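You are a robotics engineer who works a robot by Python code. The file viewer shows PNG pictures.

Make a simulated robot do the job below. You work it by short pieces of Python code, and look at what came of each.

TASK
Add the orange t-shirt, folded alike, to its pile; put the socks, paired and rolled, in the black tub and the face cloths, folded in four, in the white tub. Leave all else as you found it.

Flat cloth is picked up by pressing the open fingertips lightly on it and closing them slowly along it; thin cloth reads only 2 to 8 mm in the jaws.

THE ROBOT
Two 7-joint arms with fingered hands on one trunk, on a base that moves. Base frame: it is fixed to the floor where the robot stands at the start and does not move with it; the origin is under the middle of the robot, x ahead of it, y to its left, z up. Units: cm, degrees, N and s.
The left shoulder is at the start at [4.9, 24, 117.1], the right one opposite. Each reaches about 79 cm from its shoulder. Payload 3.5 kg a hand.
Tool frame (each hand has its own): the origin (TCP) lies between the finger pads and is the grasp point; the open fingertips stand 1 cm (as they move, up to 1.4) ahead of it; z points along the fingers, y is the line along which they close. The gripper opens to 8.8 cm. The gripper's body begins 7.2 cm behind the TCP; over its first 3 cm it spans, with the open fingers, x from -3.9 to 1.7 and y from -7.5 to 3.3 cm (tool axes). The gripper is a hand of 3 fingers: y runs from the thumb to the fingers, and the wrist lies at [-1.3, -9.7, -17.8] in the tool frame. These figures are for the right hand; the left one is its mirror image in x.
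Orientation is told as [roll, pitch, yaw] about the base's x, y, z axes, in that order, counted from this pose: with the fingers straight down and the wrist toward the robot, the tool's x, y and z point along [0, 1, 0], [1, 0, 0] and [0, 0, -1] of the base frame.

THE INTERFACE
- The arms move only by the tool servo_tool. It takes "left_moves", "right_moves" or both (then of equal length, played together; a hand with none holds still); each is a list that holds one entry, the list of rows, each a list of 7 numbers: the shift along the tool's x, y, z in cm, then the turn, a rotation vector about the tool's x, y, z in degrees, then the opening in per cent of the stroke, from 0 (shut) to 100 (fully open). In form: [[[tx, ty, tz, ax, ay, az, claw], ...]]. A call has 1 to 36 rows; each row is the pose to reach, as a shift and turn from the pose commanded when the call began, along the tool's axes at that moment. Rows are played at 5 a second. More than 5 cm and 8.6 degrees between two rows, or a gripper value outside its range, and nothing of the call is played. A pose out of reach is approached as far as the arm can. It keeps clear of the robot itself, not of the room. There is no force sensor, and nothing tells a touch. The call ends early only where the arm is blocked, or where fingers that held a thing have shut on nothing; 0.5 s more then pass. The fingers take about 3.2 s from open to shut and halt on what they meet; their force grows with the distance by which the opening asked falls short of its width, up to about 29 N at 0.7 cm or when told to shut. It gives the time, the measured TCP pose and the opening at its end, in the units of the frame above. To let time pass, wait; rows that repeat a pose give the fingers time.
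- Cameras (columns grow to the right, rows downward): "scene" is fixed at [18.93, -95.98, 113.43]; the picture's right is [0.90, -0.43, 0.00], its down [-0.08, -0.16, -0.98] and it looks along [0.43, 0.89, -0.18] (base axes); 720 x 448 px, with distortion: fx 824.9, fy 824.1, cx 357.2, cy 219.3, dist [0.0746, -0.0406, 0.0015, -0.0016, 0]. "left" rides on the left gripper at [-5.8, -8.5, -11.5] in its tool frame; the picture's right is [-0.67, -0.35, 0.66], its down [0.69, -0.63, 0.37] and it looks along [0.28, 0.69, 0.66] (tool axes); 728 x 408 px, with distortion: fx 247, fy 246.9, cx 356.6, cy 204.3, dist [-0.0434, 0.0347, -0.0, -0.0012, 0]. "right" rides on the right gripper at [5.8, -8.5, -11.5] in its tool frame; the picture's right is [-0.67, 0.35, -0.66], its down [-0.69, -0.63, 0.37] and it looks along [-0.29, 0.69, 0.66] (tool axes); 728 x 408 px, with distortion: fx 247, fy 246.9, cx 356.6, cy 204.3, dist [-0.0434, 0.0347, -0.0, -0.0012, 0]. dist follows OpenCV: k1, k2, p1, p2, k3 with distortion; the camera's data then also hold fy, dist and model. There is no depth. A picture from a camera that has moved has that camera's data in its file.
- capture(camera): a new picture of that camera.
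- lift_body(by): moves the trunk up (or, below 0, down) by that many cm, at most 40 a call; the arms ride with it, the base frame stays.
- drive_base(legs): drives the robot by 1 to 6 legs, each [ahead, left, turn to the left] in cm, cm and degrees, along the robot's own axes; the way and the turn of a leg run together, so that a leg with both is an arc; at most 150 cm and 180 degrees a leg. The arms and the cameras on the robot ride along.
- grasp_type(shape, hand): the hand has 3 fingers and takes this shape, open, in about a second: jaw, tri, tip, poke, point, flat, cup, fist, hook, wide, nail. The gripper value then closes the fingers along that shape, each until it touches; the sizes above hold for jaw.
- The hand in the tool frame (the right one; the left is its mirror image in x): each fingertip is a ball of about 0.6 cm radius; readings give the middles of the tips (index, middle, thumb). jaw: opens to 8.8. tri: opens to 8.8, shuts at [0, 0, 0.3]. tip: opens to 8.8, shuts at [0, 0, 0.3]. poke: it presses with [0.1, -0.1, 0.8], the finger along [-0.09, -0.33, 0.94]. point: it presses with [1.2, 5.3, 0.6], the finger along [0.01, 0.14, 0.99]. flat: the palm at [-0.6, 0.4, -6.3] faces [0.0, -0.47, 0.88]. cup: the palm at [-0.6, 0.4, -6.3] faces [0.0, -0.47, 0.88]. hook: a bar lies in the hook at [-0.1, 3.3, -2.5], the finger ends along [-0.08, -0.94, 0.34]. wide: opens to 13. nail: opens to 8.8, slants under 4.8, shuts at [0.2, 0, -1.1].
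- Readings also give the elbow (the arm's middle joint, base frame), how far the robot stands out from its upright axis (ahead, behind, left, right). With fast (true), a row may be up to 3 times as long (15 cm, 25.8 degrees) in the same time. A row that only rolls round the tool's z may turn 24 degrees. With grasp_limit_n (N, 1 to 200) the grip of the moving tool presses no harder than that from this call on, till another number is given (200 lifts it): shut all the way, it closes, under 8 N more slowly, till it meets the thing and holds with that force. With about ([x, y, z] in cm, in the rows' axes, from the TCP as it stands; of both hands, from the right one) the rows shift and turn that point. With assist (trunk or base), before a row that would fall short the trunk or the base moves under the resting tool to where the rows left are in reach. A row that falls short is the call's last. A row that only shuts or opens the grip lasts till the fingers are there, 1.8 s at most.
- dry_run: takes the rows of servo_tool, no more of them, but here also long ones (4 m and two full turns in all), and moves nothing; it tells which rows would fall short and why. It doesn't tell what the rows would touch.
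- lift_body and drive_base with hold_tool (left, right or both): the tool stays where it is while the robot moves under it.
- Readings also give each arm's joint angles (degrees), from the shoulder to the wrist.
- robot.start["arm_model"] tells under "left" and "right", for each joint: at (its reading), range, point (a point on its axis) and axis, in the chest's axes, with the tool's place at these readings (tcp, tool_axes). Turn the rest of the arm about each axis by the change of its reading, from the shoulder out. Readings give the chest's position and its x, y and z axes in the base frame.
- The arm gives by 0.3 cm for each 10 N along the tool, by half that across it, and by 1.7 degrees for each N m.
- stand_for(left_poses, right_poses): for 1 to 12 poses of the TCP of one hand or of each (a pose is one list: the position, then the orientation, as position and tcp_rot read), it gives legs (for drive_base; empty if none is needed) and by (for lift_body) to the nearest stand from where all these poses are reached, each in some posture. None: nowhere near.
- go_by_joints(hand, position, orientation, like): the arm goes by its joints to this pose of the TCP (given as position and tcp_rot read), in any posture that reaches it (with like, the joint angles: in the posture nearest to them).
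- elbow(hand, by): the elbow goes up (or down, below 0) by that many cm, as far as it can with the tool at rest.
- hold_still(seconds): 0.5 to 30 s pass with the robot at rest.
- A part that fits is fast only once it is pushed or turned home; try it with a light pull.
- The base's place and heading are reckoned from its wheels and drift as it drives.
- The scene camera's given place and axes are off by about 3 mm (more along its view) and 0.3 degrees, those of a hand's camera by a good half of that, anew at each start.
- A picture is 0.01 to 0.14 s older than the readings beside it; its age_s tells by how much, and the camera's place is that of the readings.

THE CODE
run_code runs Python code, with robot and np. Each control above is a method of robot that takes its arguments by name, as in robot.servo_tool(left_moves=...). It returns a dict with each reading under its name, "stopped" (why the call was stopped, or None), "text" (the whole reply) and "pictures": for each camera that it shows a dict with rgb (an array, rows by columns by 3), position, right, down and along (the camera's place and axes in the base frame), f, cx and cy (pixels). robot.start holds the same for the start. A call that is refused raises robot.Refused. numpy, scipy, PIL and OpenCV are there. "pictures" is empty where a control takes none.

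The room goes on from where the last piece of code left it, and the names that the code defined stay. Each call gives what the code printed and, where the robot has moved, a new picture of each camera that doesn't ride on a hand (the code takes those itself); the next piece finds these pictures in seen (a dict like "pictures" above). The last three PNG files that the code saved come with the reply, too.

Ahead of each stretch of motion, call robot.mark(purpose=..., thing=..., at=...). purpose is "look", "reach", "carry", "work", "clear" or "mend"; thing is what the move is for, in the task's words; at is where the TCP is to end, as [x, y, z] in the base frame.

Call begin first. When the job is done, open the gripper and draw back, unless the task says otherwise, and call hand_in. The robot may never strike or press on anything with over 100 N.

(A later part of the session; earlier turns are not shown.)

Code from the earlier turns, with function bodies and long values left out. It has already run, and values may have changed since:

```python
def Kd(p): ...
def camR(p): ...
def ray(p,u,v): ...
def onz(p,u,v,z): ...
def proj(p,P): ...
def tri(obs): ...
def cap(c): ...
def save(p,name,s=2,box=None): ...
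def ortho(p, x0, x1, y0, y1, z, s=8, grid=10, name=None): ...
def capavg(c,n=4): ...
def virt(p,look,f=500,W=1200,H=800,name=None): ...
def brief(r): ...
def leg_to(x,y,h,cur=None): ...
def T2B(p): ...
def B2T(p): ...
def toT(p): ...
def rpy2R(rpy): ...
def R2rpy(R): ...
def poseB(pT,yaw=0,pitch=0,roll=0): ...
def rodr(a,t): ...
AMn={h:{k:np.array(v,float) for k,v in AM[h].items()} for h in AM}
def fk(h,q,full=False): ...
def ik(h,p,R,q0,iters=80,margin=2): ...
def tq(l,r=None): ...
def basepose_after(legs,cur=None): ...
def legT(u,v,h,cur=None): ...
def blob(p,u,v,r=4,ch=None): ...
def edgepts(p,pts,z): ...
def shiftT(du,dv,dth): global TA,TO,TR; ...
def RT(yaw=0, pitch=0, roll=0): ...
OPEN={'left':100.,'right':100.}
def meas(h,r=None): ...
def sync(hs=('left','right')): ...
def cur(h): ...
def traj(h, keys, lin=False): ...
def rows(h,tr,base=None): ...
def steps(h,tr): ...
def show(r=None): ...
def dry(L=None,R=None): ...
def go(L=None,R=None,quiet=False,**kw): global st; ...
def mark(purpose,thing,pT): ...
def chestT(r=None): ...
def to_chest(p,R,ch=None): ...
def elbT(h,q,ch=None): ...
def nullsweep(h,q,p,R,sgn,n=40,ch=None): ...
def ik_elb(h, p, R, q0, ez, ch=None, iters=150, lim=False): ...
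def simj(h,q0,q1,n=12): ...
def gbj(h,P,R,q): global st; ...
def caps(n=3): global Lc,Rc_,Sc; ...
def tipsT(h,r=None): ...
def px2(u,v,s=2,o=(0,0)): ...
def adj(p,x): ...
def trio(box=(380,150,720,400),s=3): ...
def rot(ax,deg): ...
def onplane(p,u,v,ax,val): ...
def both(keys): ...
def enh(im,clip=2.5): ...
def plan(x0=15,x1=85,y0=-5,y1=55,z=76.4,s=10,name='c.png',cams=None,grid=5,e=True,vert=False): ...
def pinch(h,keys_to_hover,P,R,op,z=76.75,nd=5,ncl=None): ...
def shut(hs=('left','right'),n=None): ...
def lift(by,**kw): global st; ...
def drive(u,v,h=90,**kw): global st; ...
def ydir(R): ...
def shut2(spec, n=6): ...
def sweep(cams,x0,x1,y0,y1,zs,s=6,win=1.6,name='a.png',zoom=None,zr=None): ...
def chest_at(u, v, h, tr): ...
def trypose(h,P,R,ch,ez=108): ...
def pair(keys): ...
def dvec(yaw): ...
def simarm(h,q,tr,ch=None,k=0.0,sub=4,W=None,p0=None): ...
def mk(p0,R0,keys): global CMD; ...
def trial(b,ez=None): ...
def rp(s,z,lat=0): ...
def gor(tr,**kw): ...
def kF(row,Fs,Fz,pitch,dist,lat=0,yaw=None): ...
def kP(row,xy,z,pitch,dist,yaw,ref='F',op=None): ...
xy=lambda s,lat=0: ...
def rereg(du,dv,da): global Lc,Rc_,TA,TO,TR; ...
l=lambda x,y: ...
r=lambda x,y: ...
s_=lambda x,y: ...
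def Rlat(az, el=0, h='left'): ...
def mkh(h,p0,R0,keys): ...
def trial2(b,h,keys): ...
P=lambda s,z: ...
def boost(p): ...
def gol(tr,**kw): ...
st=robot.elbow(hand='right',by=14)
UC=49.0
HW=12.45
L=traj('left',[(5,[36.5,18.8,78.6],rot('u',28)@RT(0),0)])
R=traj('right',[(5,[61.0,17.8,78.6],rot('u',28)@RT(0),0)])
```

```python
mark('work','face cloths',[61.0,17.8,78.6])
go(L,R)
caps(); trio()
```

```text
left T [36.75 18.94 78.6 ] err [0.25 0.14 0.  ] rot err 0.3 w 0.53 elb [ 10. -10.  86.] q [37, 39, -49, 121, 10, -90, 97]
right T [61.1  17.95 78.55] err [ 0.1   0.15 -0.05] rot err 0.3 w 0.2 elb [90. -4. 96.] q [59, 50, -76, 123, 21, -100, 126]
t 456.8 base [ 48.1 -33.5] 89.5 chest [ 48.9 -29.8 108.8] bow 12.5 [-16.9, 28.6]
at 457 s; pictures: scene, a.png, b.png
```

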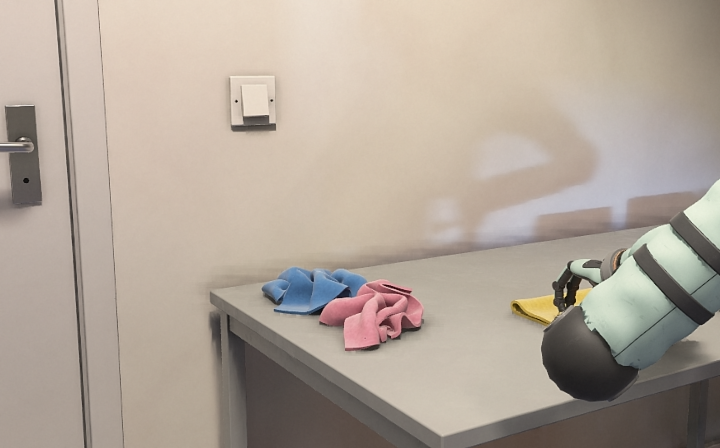

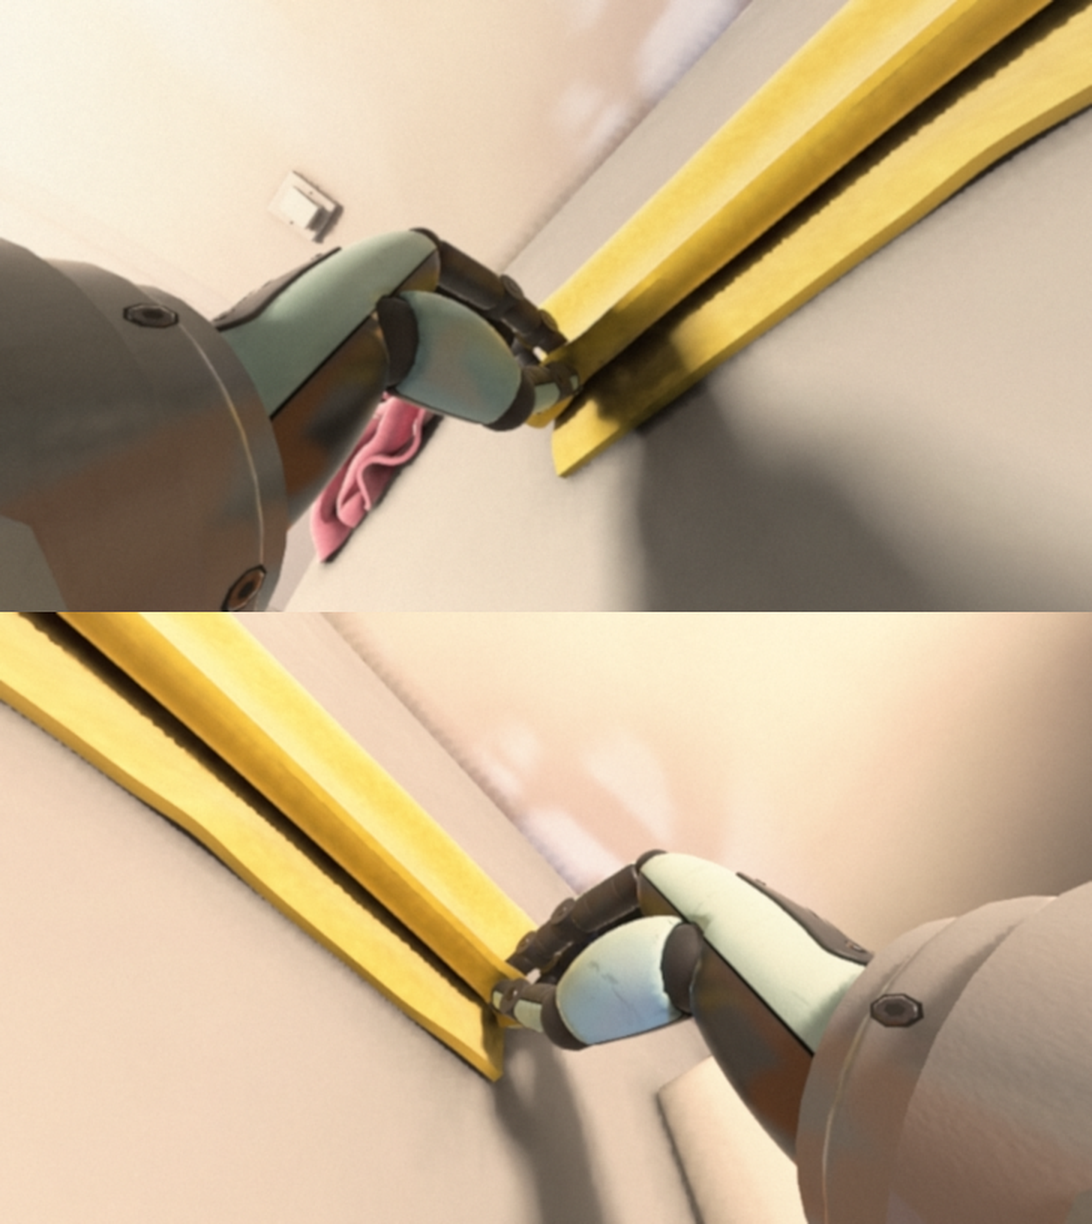

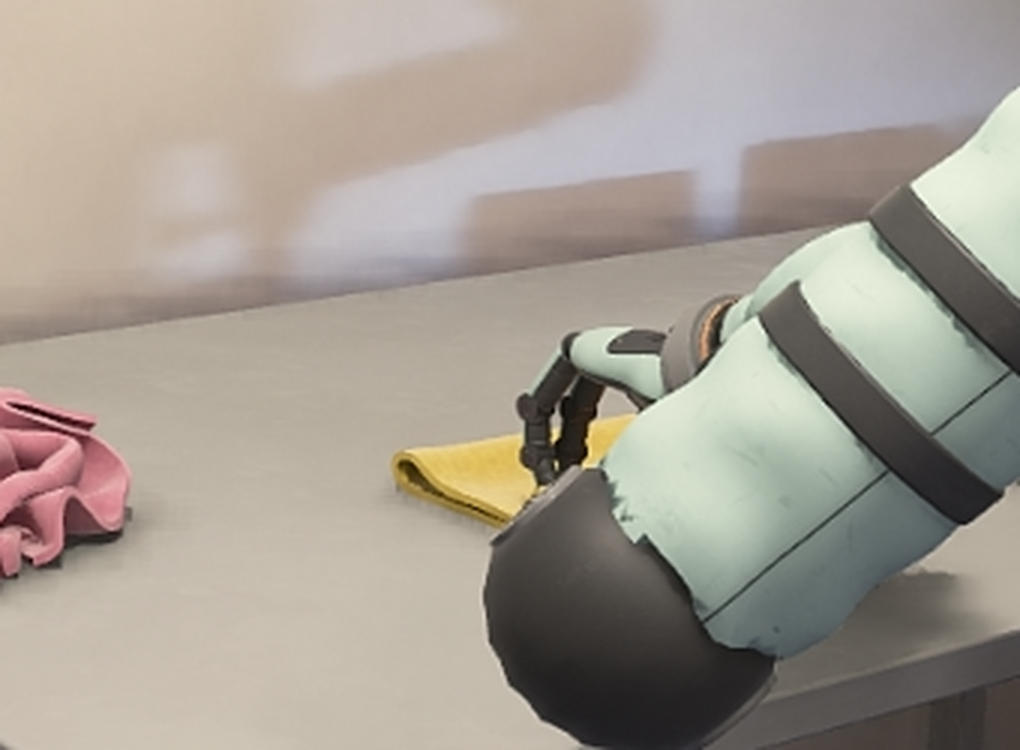

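```python
def px(x,y,right=False):
    return (x/1.5,(y-(612 if right else 0))/1.5)
print('L free corner',onz(Lc,*px(561,473),76.0).round(1))
print('R free corner',onz(Rc_,*px(499,1078,1),76.0).round(1))
for x,y in ((700,385),(850,272),(990,170)): print('free L',onz(Lc,*px(x,y),75.9).round(1))
for x,y in ((400,1000),(190,835),(50,735)): print('free R',onz(Rc_,*px(x,y,1),75.9).round(1))
# held edge: top line
for x,y in ((600,320),(750,180),(900,62)):
    print('held L',[onplane(Lc,*px(x,y),1,v).round(1) for v in (17.5,18.5,19.5)])
for x,y in ((480,945),(300,790),(150,660)):
    print('held R',[onplane(Rc_,*px(x,y,1),1,v).round(1) for v in (17.5,18.5,19.5)])
print('fold end',onz(Sc,380+397/3,150+487/3,76.0).round(1))
save(Lc,'a.png',4,(300,120,560,330)); save(Rc_,'b.png',4,(160,120,420,330))
```

```text
L free corner [34.5 17.1 76. ]
R free corner [63.  16.1 76. ]
free L [41.  16.3 75.9]
free L [46.4 16.2 75.9]
free L [50.  16.2 75.9]
free R [57.9 16.2 75.9]
free R [49.9 16.1 75.9]
free R [46.6 16.  75.9]
held L [array([40.2, 17.5, 79.6]), array([39.9, 18.5, 79.1]), array([39.7, 19.5, 78.7])]
held L [array([46.4, 17.5, 79.6]), array([46.7, 18.5, 79.1]), array([47. , 19.5, 78.7])]
held L [array([50.6, 17.5, 79.2]), array([51.3, 18.5, 78.7]), array([52.1, 19.5, 78.2])]
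held R [array([58.7, 17.5, 79. ]), array([58.9, 18.5, 78.6]), array([59.2, 19.5, 78.1])]
held R [array([50.8, 17.5, 78.7]), array([50.5, 18.5, 78.2]), array([50.1, 19.5, 77.7])]
held R [array([46.2, 17.5, 78.6]), array([45.5, 18.5, 78.1]), array([44.8, 19.5, 77.6])]
fold end [35.4 29.2 76. ]
at 457 s; pictures: a.png, b.png
```

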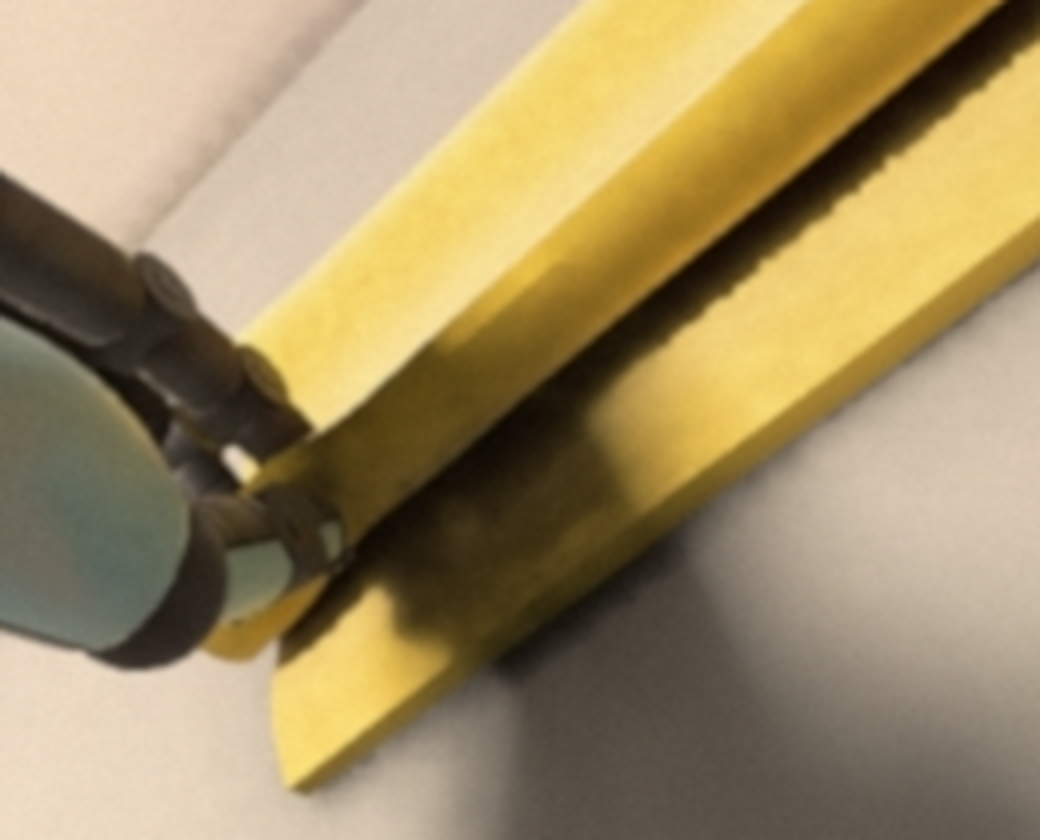

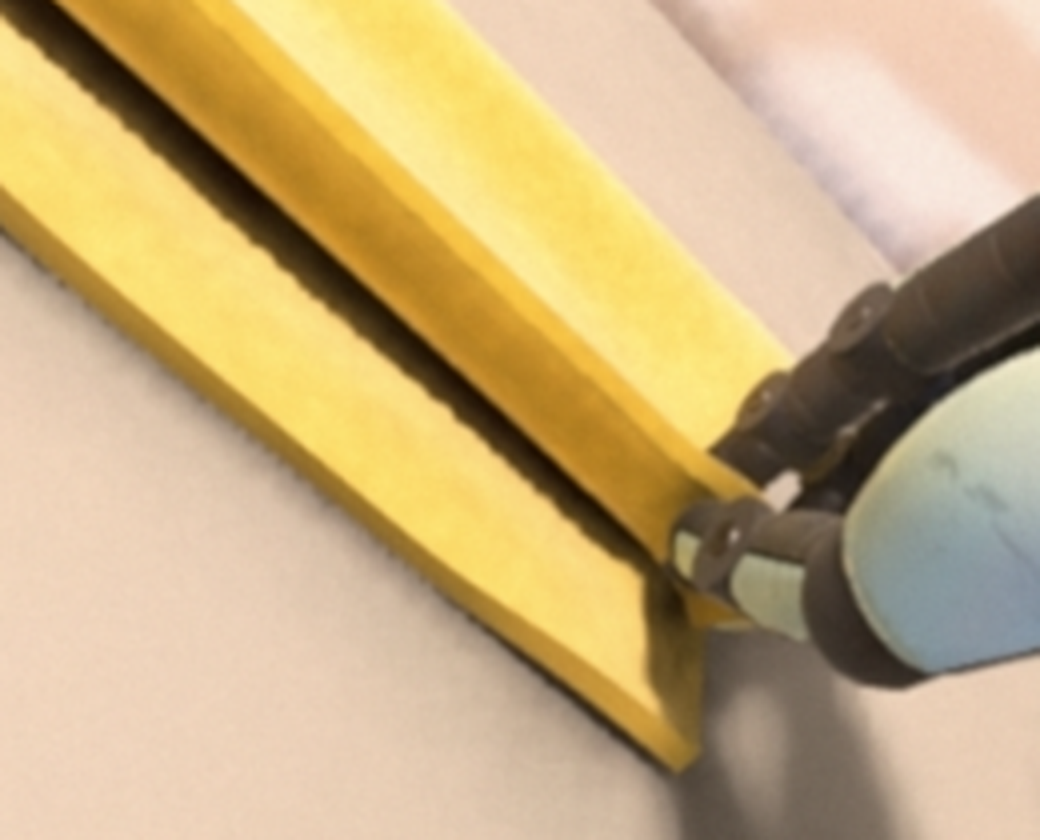

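```python
L=traj('left',[(4,[36.3,18.1,78.8],RT(0,26),28),(8,[35.3,14.5,81.5],RT(0,20),40),(11,[34.5,13,86],RT(0,10),45)])
R=traj('right',[(4,[61.2,17.1,78.8],RT(0,26),28),(8,[62.2,13.5,81.5],RT(0,20),40),(11,[63,12.5,86],RT(0,10),45)])
for h,t in (('left',L),('right',R)):
    o=simarm(h,st[h+'_joint angles'],t)
    for x in o[::2]: print(h,x[0].round(0),x[1].round(0),round(x[2],2),x[3].round(0))
mark('clear','face cloths',[63,12.5,86])
go(L[:8],R[:8])
caps(); trio()
```

```text
left [ 37.  40. -49. 121.  11. -90.  97.] [ 10. -10.  87.] 0.0 [35.  2. 90.]
left [ 36.  40. -48. 122.  13. -91.  97.] [  9. -11.  87.] 0.0 [35.  2. 90.]
left [ 36.  40. -47. 124.  16. -94.  96.] [  9. -11.  87.] 0.0 [35.  1. 91.]
left [  34.   40.  -44.  130.   24. -101.   95.] [  9. -11.  86.] 0.0 [34. -0. 94.]
left [  34.   39.  -38.  134.   36. -111.   95.] [  9. -11.  86.] 0.0 [34. -0. 97.]
left [  37.   34.  -29.  136.   56. -129.   97.] [ 11. -10.  86.] 0.0 [ 33.   0. 102.]
right [  59.   50.  -76.  123.   21. -100.  126.] [90. -3. 96.] 0.0 [62.  1. 90.]
right [  59.   51.  -76.  124.   23. -100.  126.] [90. -3. 96.] 0.0 [62.  1. 90.]
right [  59.   52.  -75.  126.   26. -102.  126.] [91. -4. 96.] 0.0 [63.  0. 91.]
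right [  58.   54.  -72.  132.   33. -106.  126.] [92. -4. 96.] 0.0 [63. -1. 94.]
right [  60.   56.  -68.  136.   45. -110.  125.] [92. -4. 98.] 0.0 [64. -1. 97.]
right [  65.   59.  -62.  138.   62. -112.  124.] [ 93.  -3. 101.] 0.0 [ 64.  -0. 102.]
left T [35.25 14.63 81.48] err [-0.05  0.13 -0.02] rot err 0.3 w 3.47 elb [  9. -12.  86.] q [34, 40, -42, 133, 28, -106, 95]
right T [62.27 13.66 81.33] err [ 0.07  0.16 -0.17] rot err 0.3 w 3.44 elb [92. -5. 97.] q [58, 55, -70, 135, 36, -108, 125]
t 459.5 base [ 48.1 -33.5] 89.5 chest [ 48.9 -29.7 108.8] bow 12.5 [-16.9, 28.6]
at 460 s; pictures: scene, a.png, b.png
```

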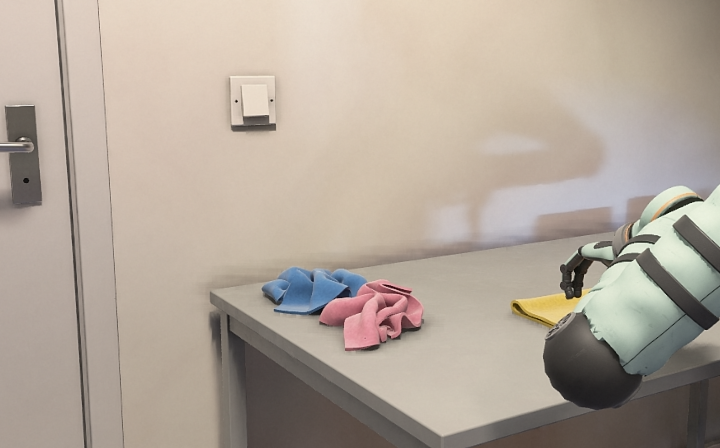

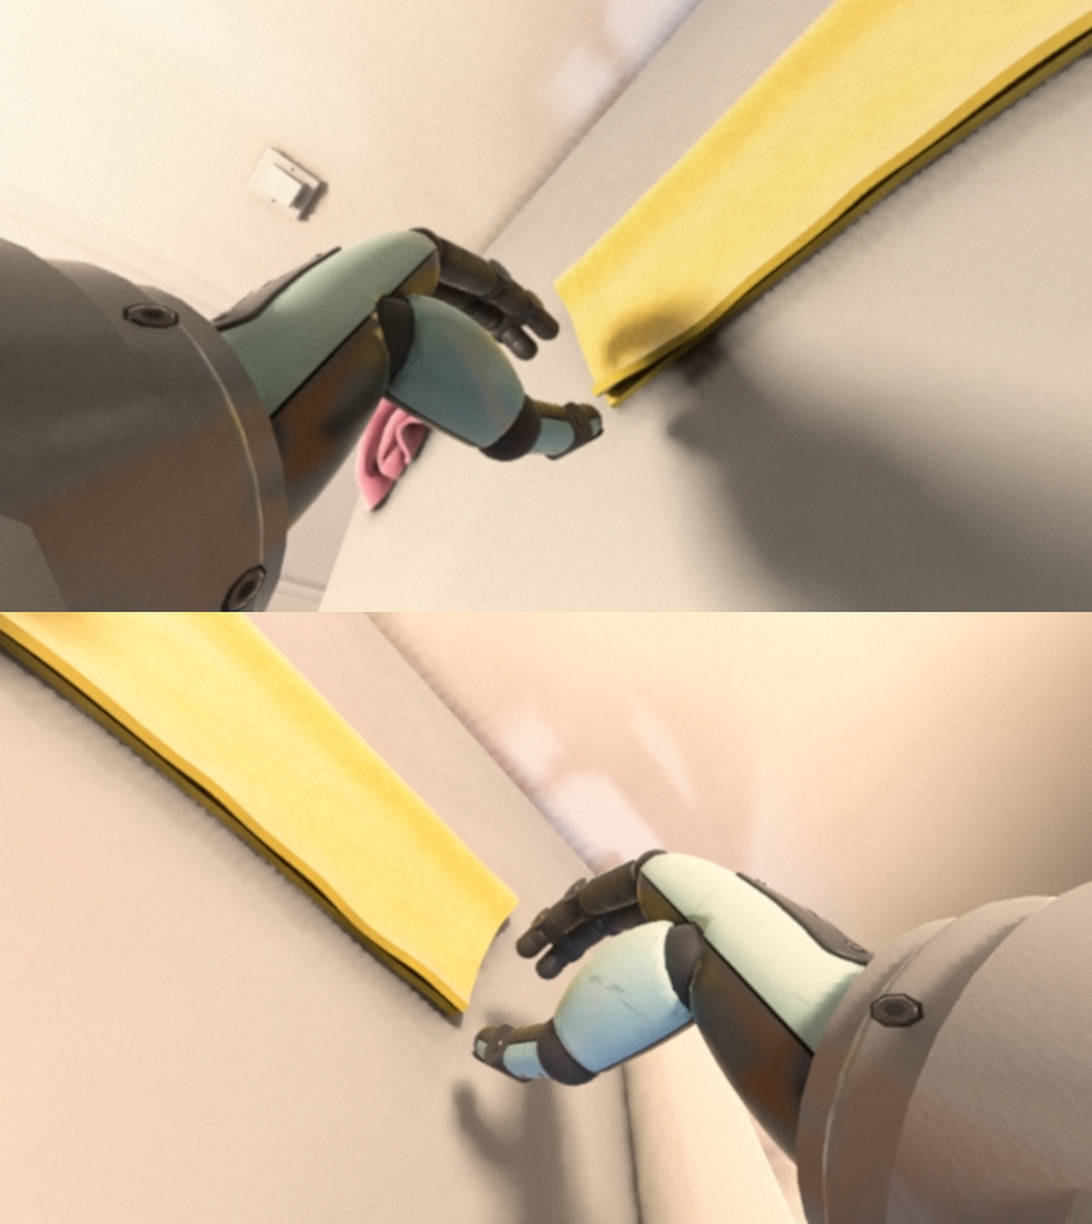

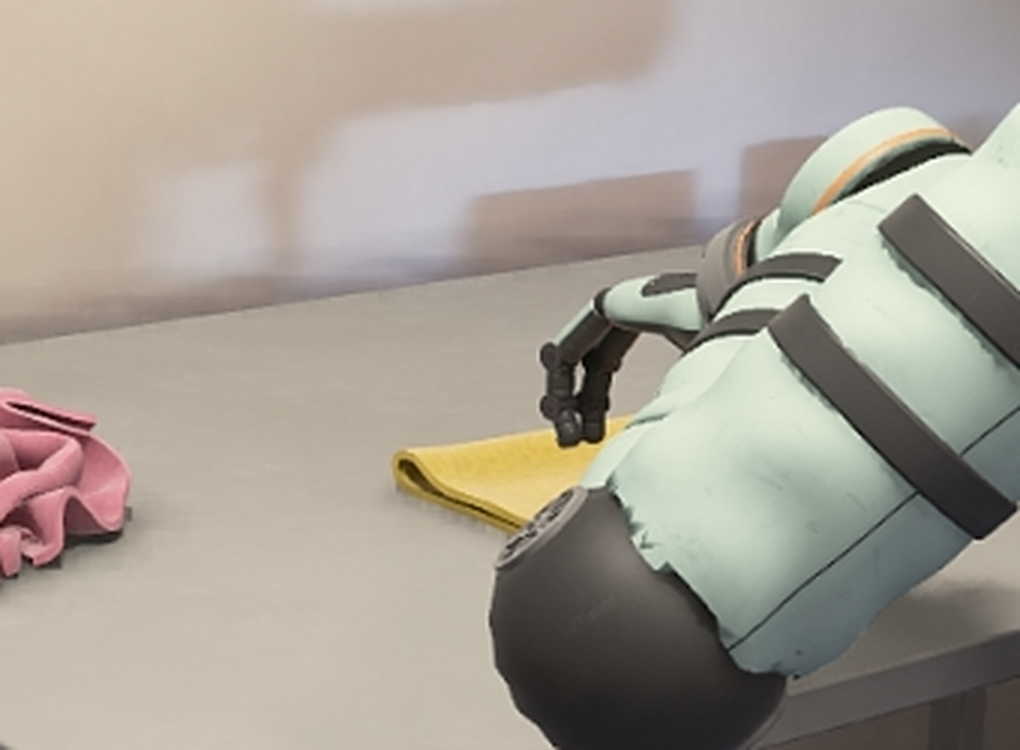

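```python
print('nl',onz(Lc,*px(613,405),75.9).round(1),'fl',onz(Lc,*px(556,285),77.6).round(1))
print('nr',onz(Rc_,*px(462,1022,1),75.9).round(1),'fr',onz(Rc_,*px(517,903,1),77.6).round(1),onz(Rc_,*px(503,928,1),75.9).round(1))
keys=[(5,[64,16,88],RT(25,12),45),(13,[63,22.8,85],RT(85,15),45),(18,[62,22.8,77.2],RT(88,15),45),(24,[62,22.8,77.2],RT(88,15),0),
(30,[57,22.8,85],RT(88,5),0),(36,[46,22.8,87],RT(88,-15),0),(42,[36.5,23,80],RT(88,-30),0),(46,[33,23,84],RT(88,-25),35),(52,[42,23,89],RT(88,0),45),(58,[49,23,77.5],RT(88,18),45),(64,[49,23,77.5],RT(88,18),0),(72,[54,23,100],RT(80,10),0),(86,[90,20,100],RT(0,0),0),(92,[90,18,89],RT(0,0),0),(98,[90,10,80],RT(0,0),0)]
t=traj('right',keys); o=simarm('right',st['right_joint angles'],t)
for k in keys:
    q,e,err,w=o[k[0]-1]; print(k[0],q.round(0).astype(int).tolist(),'elb',e.round(0),'wr',w.round(0),'err %.1f'%err)
print(steps('right',t))
plan(25,85,5,40,76.6,s=10,vert=True)
```

```text
nl [34.7 17.  75.9] fl [34.9 29.6 77.6]
nr [63.3 15.9 75.9] fr [63.1 28.2 77.6] [63.6 26.7 75.9]
5 [73, 75, -68, 132, 54, -63, 84] elb [ 97.  -6. 108.] wr [ 71.   5. 103.] err 0.0
13 [76, 60, -68, 82, 148, -59, -53] elb [ 92.  -1. 105.] wr [ 77.  23. 100.] err 0.0
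18 [70, 52, -68, 73, 148, -60, -63] elb [ 89.  -0. 100.] wr [76. 24. 92.] err 0.0
24 [70, 52, -68, 73, 148, -60, -63] elb [ 89.  -0. 100.] wr [76. 24. 92.] err 0.0
30 [87, 52, -78, 81, 139, -59, -40] elb [ 87.   3. 107.] wr [ 68.  24. 102.] err 0.0
36 [106, 28, -91, 66, 134, -69, -17] elb [ 73.   6. 112.] wr [ 51.  24. 107.] err 0.0
42 [103, -1, -94, 31, 138, -82, -17] elb [ 59.   3. 106.] wr [ 39.  23. 100.] err 3.1
46 [104, -23, -88, 2, 153, -109, -40] elb [ 50.  -4. 104.] wr [ 32.  18. 100.] err 11.6
52 [81, -23, -147, 13, -132, 164, -172] elb [55. -5. 93.] wr [37. 11. 78.] err 31.2
58 [-66, -23, -147, 2, -164, 164, -172] elb [ 55. -51. 102.] wr [ 41. -74.  91.] err 104.6
64 [-66, -23, -147, 2, -164, 164, -172] elb [ 55. -51. 102.] wr [ 41. -74.  91.] err 104.6
72 [-66, -23, -147, 2, -164, 164, -172] elb [ 55. -51. 102.] wr [ 41. -74.  91.] err 100.6
86 [-66, -23, -147, 2, -164, 164, -172] elb [ 55. -51. 102.] wr [ 41. -74.  91.] err 104.3
92 [-66, -23, -147, 2, -164, 164, -172] elb [ 55. -51. 102.] wr [ 41. -74.  91.] err 103.7
98 [-66, -23, -147, 2, -164, 164, -172] elb [ 55. -51. 102.] wr [ 41. -74.  91.] err 98.5
(np.float64(4.2), np.float64(7.5))
at 460 s; pictures: c.png
```

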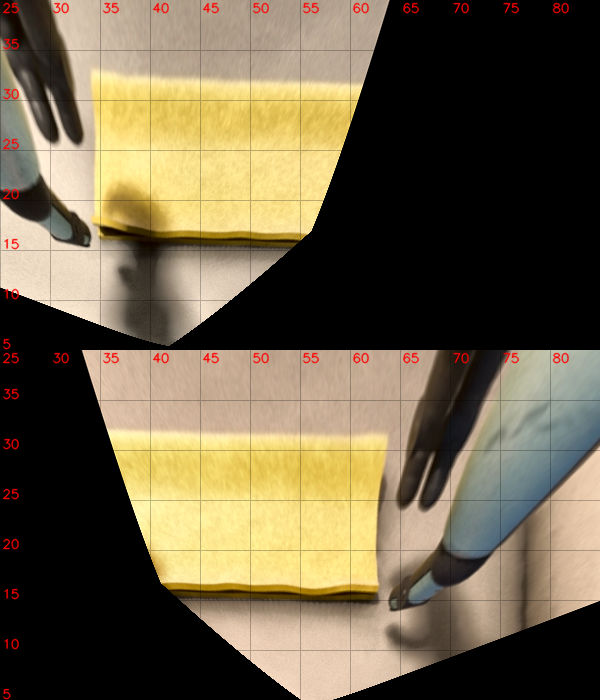

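```python
keys=[(5,[64,20,88],RT(25,12),45),(13,[63,22.8,85],RT(85,15),45),(18,[62,22.8,77.2],RT(88,15),45),(24,[62,22.8,77.2],RT(88,15),0),
(30,[57,22.8,85],RT(88,5),0),(36,[46,22.8,87],RT(88,-12),0),(42,[36.5,23,80],RT(88,-25),0),(46,[33,23,84],RT(88,-15),35),(52,[42,23,89],RT(88,0),45),(58,[49,23,77.5],RT(88,18),45),(64,[49,23,77.5],RT(88,18),0),(72,[54,23,100],RT(80,10),0),(86,[90,20,100],RT(0,0),0),(92,[90,18,89],RT(0,0),0),(98,[90,10,80],RT(0,0),0)]
try:
    for b in ((48,-27,90,-8),(48,-25,90,-8)):
        trial2(b,'right',keys)
except Exception as e: print(e)
```

```text
right (48, -27, 90, -8) [61. 20. 82.] (np.float64(6.7), np.float64(7.5))
   5 [71, 79, -68, 137, 52, -63, 87] elb [ 97.  -1. 109.] wr [ 71.   9. 103.] err 0.0
   13 [74, 72, -73, 101, 146, -48, -54] elb [ 95.   2. 107.] wr [ 77.  23. 100.] err 0.0
   18 [67, 63, -73, 93, 145, -48, -64] elb [ 93.   3. 102.] wr [76. 24. 92.] err 0.0
   24 [67, 63, -73, 93, 145, -48, -64] elb [ 93.   3. 102.] wr [76. 24. 92.] err 0.0
   30 [89, 62, -84, 101, 133, -47, -36] elb [ 90.   7. 110.] wr [ 68.  24. 102.] err 0.0
   36 [109, 39, -96, 90, 127, -55, -8] elb [ 77.  12. 115.] wr [ 52.  24. 106.] err 0.0
   42 [108, 8, -100, 57, 131, -67, -5] elb [ 62.  11. 110.] wr [ 38.  24. 100.] err 0.0
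   46 [110, 11, -95, 60, 131, -61, -7] elb [ 63.  12. 111.] wr [ 38.  24. 104.] err 0.0
   52 [105, 39, -90, 90, 126, -48, -13] elb [ 77.  12. 113.] wr [ 52.  24. 107.] err 0.0
   58 [72, 47, -75, 90, 129, -37, -50] elb [ 86.   8. 100.] wr [64. 24. 91.] err 0.0
   64 [72, 47, -75, 90, 129, -37, -50] elb [ 86.   8. 100.] wr [64. 24. 91.] err 0.0
   72 [104, 67, -79, 106, 137, -50, -16] elb [ 90.   5. 117.] wr [ 67.  22. 116.] err 0.0
   86 [108, 116, -92, 119, 106, -63, 47] elb [100. -17. 119.] wr [ 91.  10. 118.] err 0.0
   92 [97, 115, -104, 124, 79, -42, 56] elb [101. -16. 118.] wr [ 91.   8. 107.] err 0.0
   98 [89, 117, -119, 133, 31, -29, 86] elb [101. -18. 117.] wr [91.  0. 98.] err 0.0
right (48, -25, 90, -8) [61. 22. 82.] (np.float64(8.0), np.float64(7.5))
   5 [69, 80, -67, 142, 51, -66, 90] elb [ 98.   0. 109.] wr [ 71.   9. 103.] err 0.0
   13 [75, 75, -75, 106, 145, -44, -55] elb [ 96.   3. 108.] wr [ 77.  23. 100.] err 0.0
   18 [67, 66, -75, 98, 144, -43, -64] elb [ 94.   4. 103.] wr [76. 24. 92.] err 0.0
   24 [67, 66, -75, 98, 144, -43, -64] elb [ 94.   4. 103.] wr [76. 24. 92.] err 0.0
   30 [91, 64, -88, 106, 130, -43, -34] elb [ 91.   8. 111.] wr [ 68.  24. 102.] err 0.0
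   36 [111, 40, -99, 95, 125, -51, -5] elb [ 77.  14. 116.] wr [ 52.  24. 106.] err 0.0
   42 [110, 10, -103, 64, 130, -63, -1] elb [ 62.  13. 111.] wr [ 38.  24. 100.] err 0.0
   46 [112, 12, -98, 67, 129, -57, -3] elb [ 63.  14. 113.] wr [ 38.  24. 104.] err 0.0
   52 [107, 40, -93, 95, 124, -43, -10] elb [ 77.  14. 115.] wr [ 52.  24. 107.] err 0.0
   58 [73, 49, -78, 96, 127, -33, -48] elb [ 87.   9. 100.] wr [64. 24. 91.] err 0.0
   64 [73, 49, -78, 96, 127, -33, -48] elb [ 87.   9. 100.] wr [64. 24. 91.] err 0.0
   72 [106, 70, -82, 111, 136, -47, -14] elb [ 91.   7. 118.] wr [ 67.  22. 116.] err 0.0
   86 [110, 120, -94, 122, 106, -64, 47] elb [100. -17. 118.] wr [ 91.  10. 118.] err 0.0
   92 [100, 118, -107, 128, 77, -42, 56] elb [101. -17. 118.] wr [ 91.   8. 107.] err 0.0
   98 [95, 121, -128, 135, 30, -29, 83] elb [101. -19. 117.] wr [91.  0. 98.] err 0.0
at 460 s; pictures: none, as the robot has not moved
```

```python
R=traj('right',[(4,[63,14.5,87],RT(18,15),45),(14,[63,16.0,85],RT(87,15),45)])
L=traj('left',[(4,[33,13,87],RT(0,12),45),(14,[18,11,96],RT(-5,-5),45)])
for h,t in (('left',L),('right',R)):
    o=simarm(h,st[h+'_joint angles'],t)
    for x in o[1::3]: print(h,x[0].round(0),x[1].round(0),round(x[2],2),x[3].round(0))
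q=dry(L,R)
if 'every row is in reach' in q['text']:
    mark('reach','face cloths',[63,22.5,85])
    if go(L,R):
        drive(48.1,-27,89.5); show()
        caps(); trio()
```

```text
left [  35.   39.  -35.  136.   42. -116.   95.] [  9. -11.  86.] 0.0 [33. -1. 99.]
left [  37.   38.  -23.  139.   64. -131.   97.] [  9. -10.  87.] 0.0 [ 31.   0. 104.]
left [  39.   44.  -13.  140.   86. -139.  101.] [ 7. -9. 90.] 0.0 [ 27.   1. 108.]
left [  39.   53.   -3.  137.  102. -138.   97.] [  3. -10.  93.] 0.0 [ 22.   2. 112.]
left [  35.   59.    9.  130.  114. -137.   88.] [  1. -12.  96.] 0.0 [ 16.   3. 115.]
right [ 65.  64. -68. 138.  43. -94. 114.] [ 94.  -4. 102.] 0.0 [66. -0. 99.]
right [ 69.  74. -68. 135.  46. -65.  90.] [ 97.  -6. 106.] 0.0 [ 70.   3. 102.]
right [ 75.  79. -75. 127.  55. -34.  53.] [ 98.  -7. 109.] 0.0 [ 74.   6. 102.]
right [ 92.  78. -96. 115. 124. -18. -32.] [ 96.  -5. 113.] 0.0 [ 76.  11. 101.]
right [ 78.  71. -77. 101. 149. -47. -57.] [ 95.  -4. 108.] 0.0 [ 77.  17. 100.]
left (np.float64(2.2), np.float64(2.0)) 14
right (np.float64(1.9), np.float64(6.9)) 14
every row is in reach
left fingertips at the last pose, as now bent (base frame): [[83.1, -11.5, 95.4], [81.6, -11.5, 95.4], [82.3, -16.2, 95.9]]
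right fingertips at the last pose, as now bent (base frame): [[124.9, -7.7, 85.2], [125.0, -6.3, 85.1], [129.5, -7.3, 83.9]]
left T [18.   11.16 95.92] err [ 0.    0.16 -0.08] rot err 0.2 w 3.89 elb [  0. -12.  96.] q [35, 61, 8, 130, 114, -135, 87]
right T [63.   16.14 84.87] err [ 0.    0.14 -0.13] rot err 0.2 w 3.86 elb [ 95.  -5. 107.] q [74, 70, -73, 101, 146, -49, -54]
t 463.4 base [ 48.1 -33.5] 89.5 chest [ 48.9 -29.7 108.9] bow 12.5 [-16.9, 28.6]
left T [18.1  17.79 95.9 ] err [0. 0. 0.] rot err 0.0 w 3.89 elb [ 0. -6. 96.] q [35, 61, 8, 131, 114, -135, 87]
right T [63.08 22.72 84.91] err [0. 0. 0.] rot err 0.0 w 3.86 elb [ 96.   2. 107.] q [74, 71, -73, 101, 146, -49, -54]
t 465.0 base [ 48.7 -27.2] 89.5 chest [ 48.9 -23.1 108.9] bow 12.5 [-17.0, 28.5]
at 465 s; pictures: scene, a.png, b.png
```

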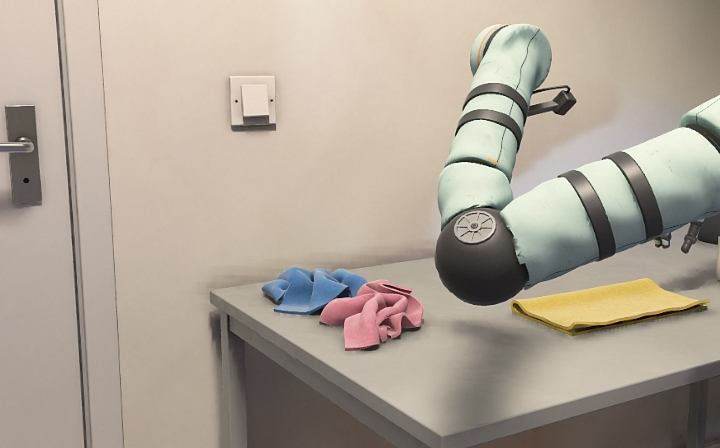

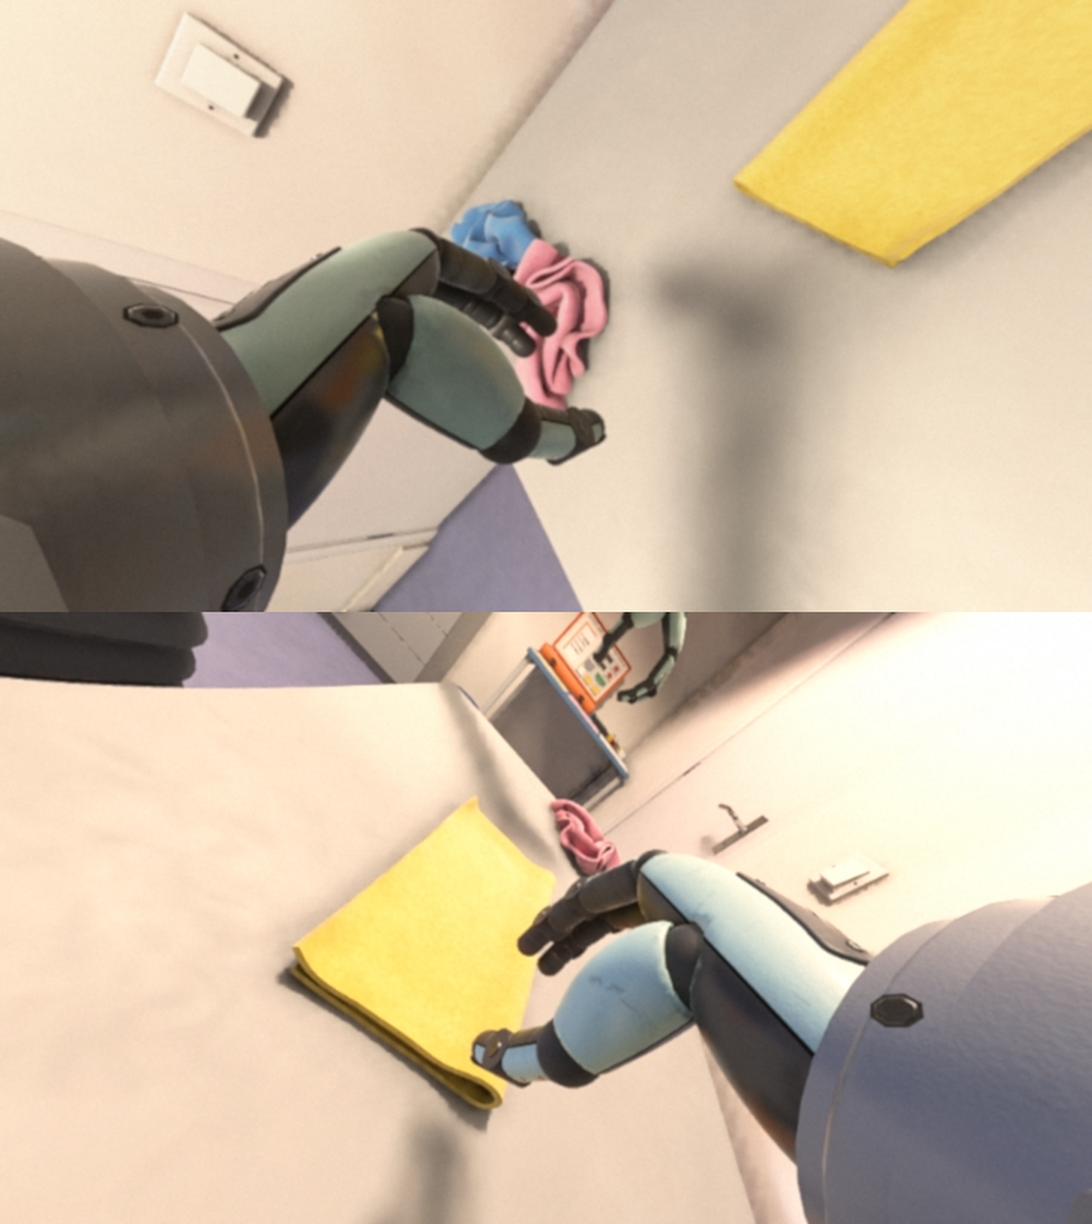

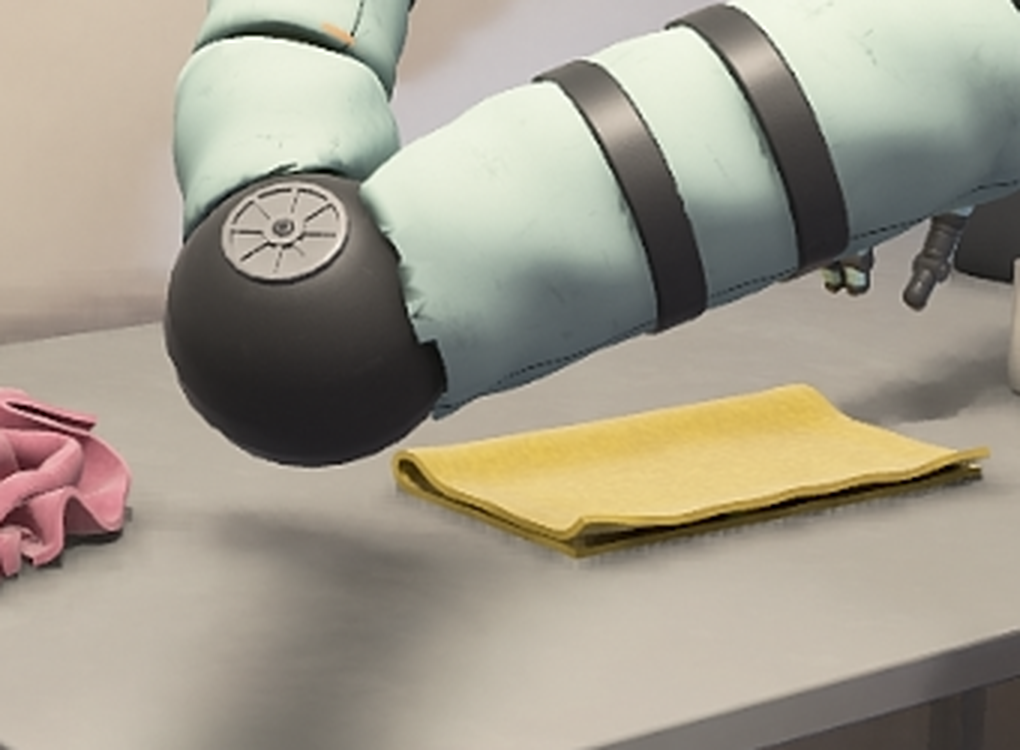

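```python
a=onz(Rc_,*px(292,972,1),75.9); b=onz(Rc_,*px(486,1108,1),75.9); print('right edge',a.round(1),b.round(1), 'top corner',onz(Rc_,*px(294,947,1),77.2).round(1))
print('left edge',onz(Lc,*px(893,266),76.0).round(1),onz(Lc,*px(735,182),77).round(1), onz(Rc_,*px(475,797,1),77.5).round(1))
print('scene',[onz(Sc,380+x/3,150+y/3,75.9).round(1) for x,y in ((575,558),(980,476),(397,487))])
e=(a+b)/2; print(e)
```

```text
right edge [62.3 15.8 75.9] [62.5 28.9 75.9] top corner [62.  15.1 77.2]
left edge [35.1 16.5 76. ] [35.4 29.6 77. ] [33.9 16.4 77.5]
scene [array([35.2, 16.5, 75.9]), array([63.6, 15.8, 75.9]), array([35.7, 29.4, 75.9])]
[62.37973532 22.38567532 75.9       ]
at 465 s; pictures: none, as the robot has not moved
```

```python
V=22.4
k1=kP(3,(59.0,V),3.6,9,5.5,89)
k2=kP(6,(59.0,V),1.3,6.3,5.5,89)
k3=kP(12,(59.6,V),1.15,9,2.7,89)
k4=kP(15,(59.7,V),1.2,10,2.3,89,op=0)
t=traj('right',[k1,k2,k3,k4,(16,None,None,0)],lin=True)
for k in (k1,k2,k3,k4): print(k[1].round(2),round(k[3]))
mark('reach','face cloths',k4[1])
gor(t,grasp_limit_n=12)
print(tipsT('right').round(1))
caps(); trio((480,220,720,380),4)
```

```text
[61.76 22.35 79.32] 49
[61.77 22.35 77.15] 49
[60.98 22.38 77.09] 17
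[60.88 22.38 77.15] 0
steps (np.float64(1.9), np.float64(2.2)) lowest elbow [ 93.   5. 104.] max err 0.00 qend [ 73.  61. -79.  95. 136. -45. -55.]
left T [18.07 17.77 95.87] err [-0.03 -0.02 -0.03] rot err 0.0 w 3.89 elb [ 0. -6. 96.] q [35, 60, 8, 130, 113, -135, 87]
right T [60.89 22.33 77.22] err [ 0.01 -0.05  0.07] rot err 0.3 w 1.23 elb [ 93.   4. 104.] q [73, 61, -79, 96, 136, -44, -54]
t 468.6 base [ 48.7 -27.2] 89.5 chest [ 48.9 -23.2 108.9] bow 12.4 [-17.0, 28.5]
[[59.9 21.9 77.2]
 [59.8 23.3 77.2]
 [61.4 22.3 77.2]]
at 469 s; pictures: scene, a.png, b.png
```

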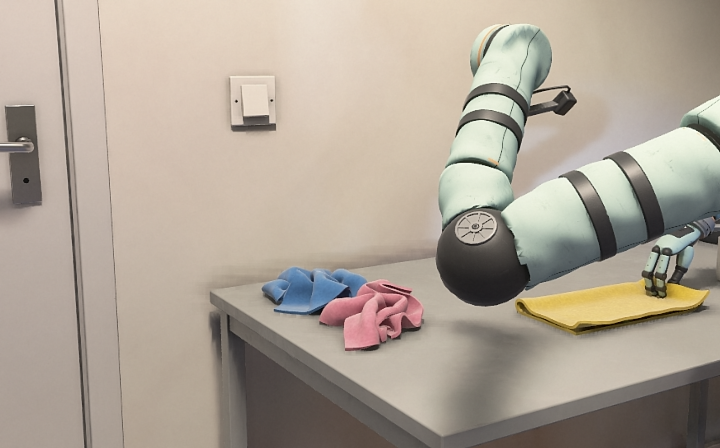

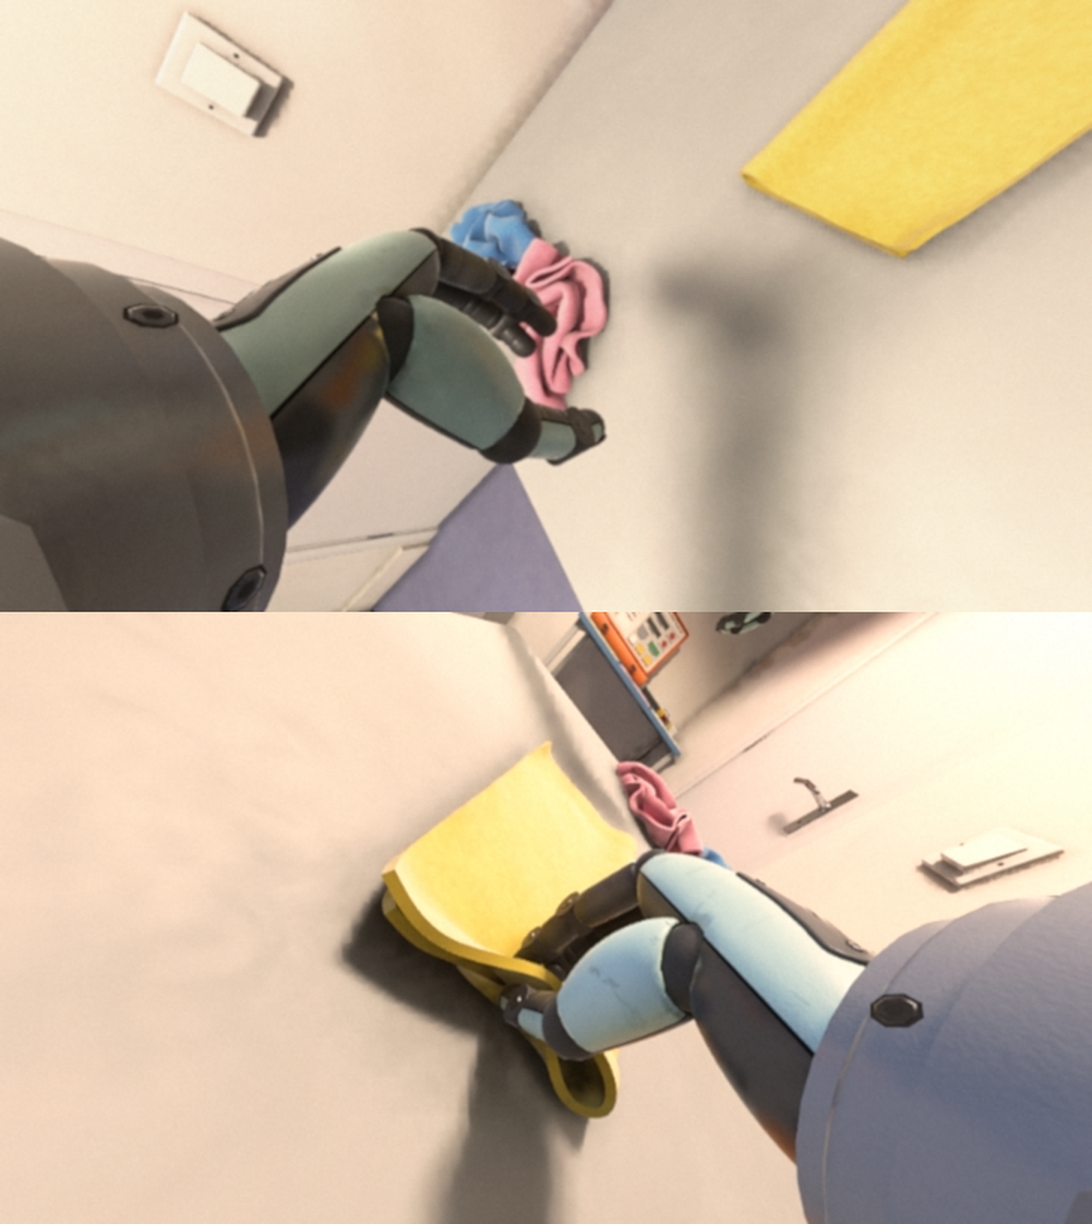

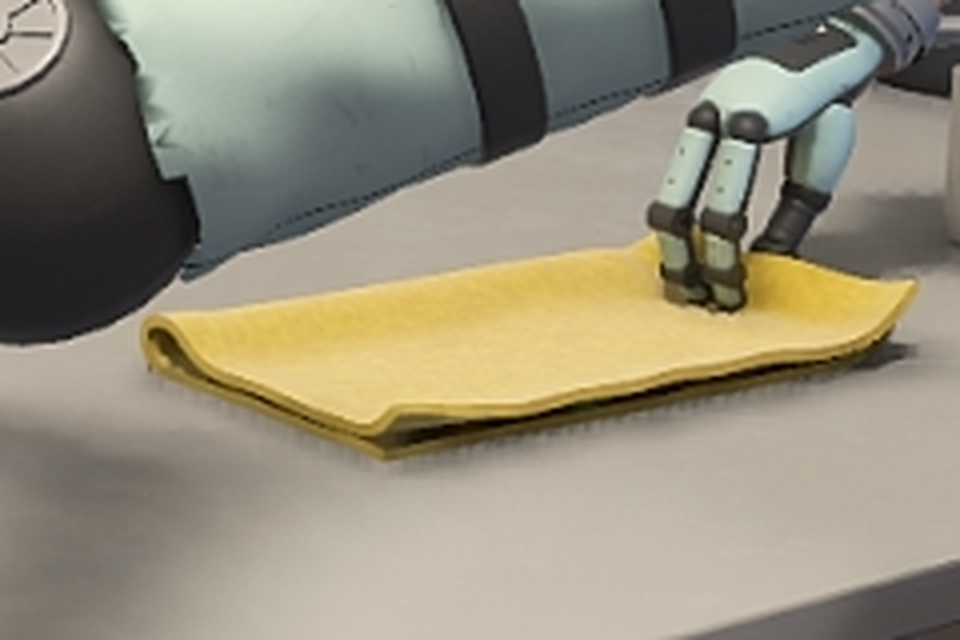

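```python
t=traj('right',[(3,[60.3,22.4,79.6],RT(89,10),0),(7,[56.5,22.5,84.3],RT(89,3),0),(11,[49.5,22.7,86.6],RT(89,-10),0)])
mark('work','face cloths',[38.6,23,79.4])
gor(t)
caps(); trio((480,200,720,360),4)
```

```text
steps (np.float64(2.1), np.float64(3.2)) lowest elbow [ 93.   5. 104.] max err 0.00 qend [106.  43. -95.  93. 126. -54. -12.]
left T [17.99 17.81 95.83] err [-0.11  0.01 -0.07] rot err 0.0 w 3.89 elb [ 0. -6. 96.] q [35, 60, 8, 130, 113, -135, 86]
right T [49.44 22.72 86.56] err [-0.06  0.02 -0.04] rot err 0.2 w 0.73 elb [ 81.  11. 114.] q [105, 44, -94, 94, 124, -54, -11]
t 471.8 base [ 48.7 -27.2] 89.5 chest [ 48.8 -23.2 109. ] bow 12.4 [-17.0, 28.5]
at 472 s; pictures: scene, a.png, b.png
```

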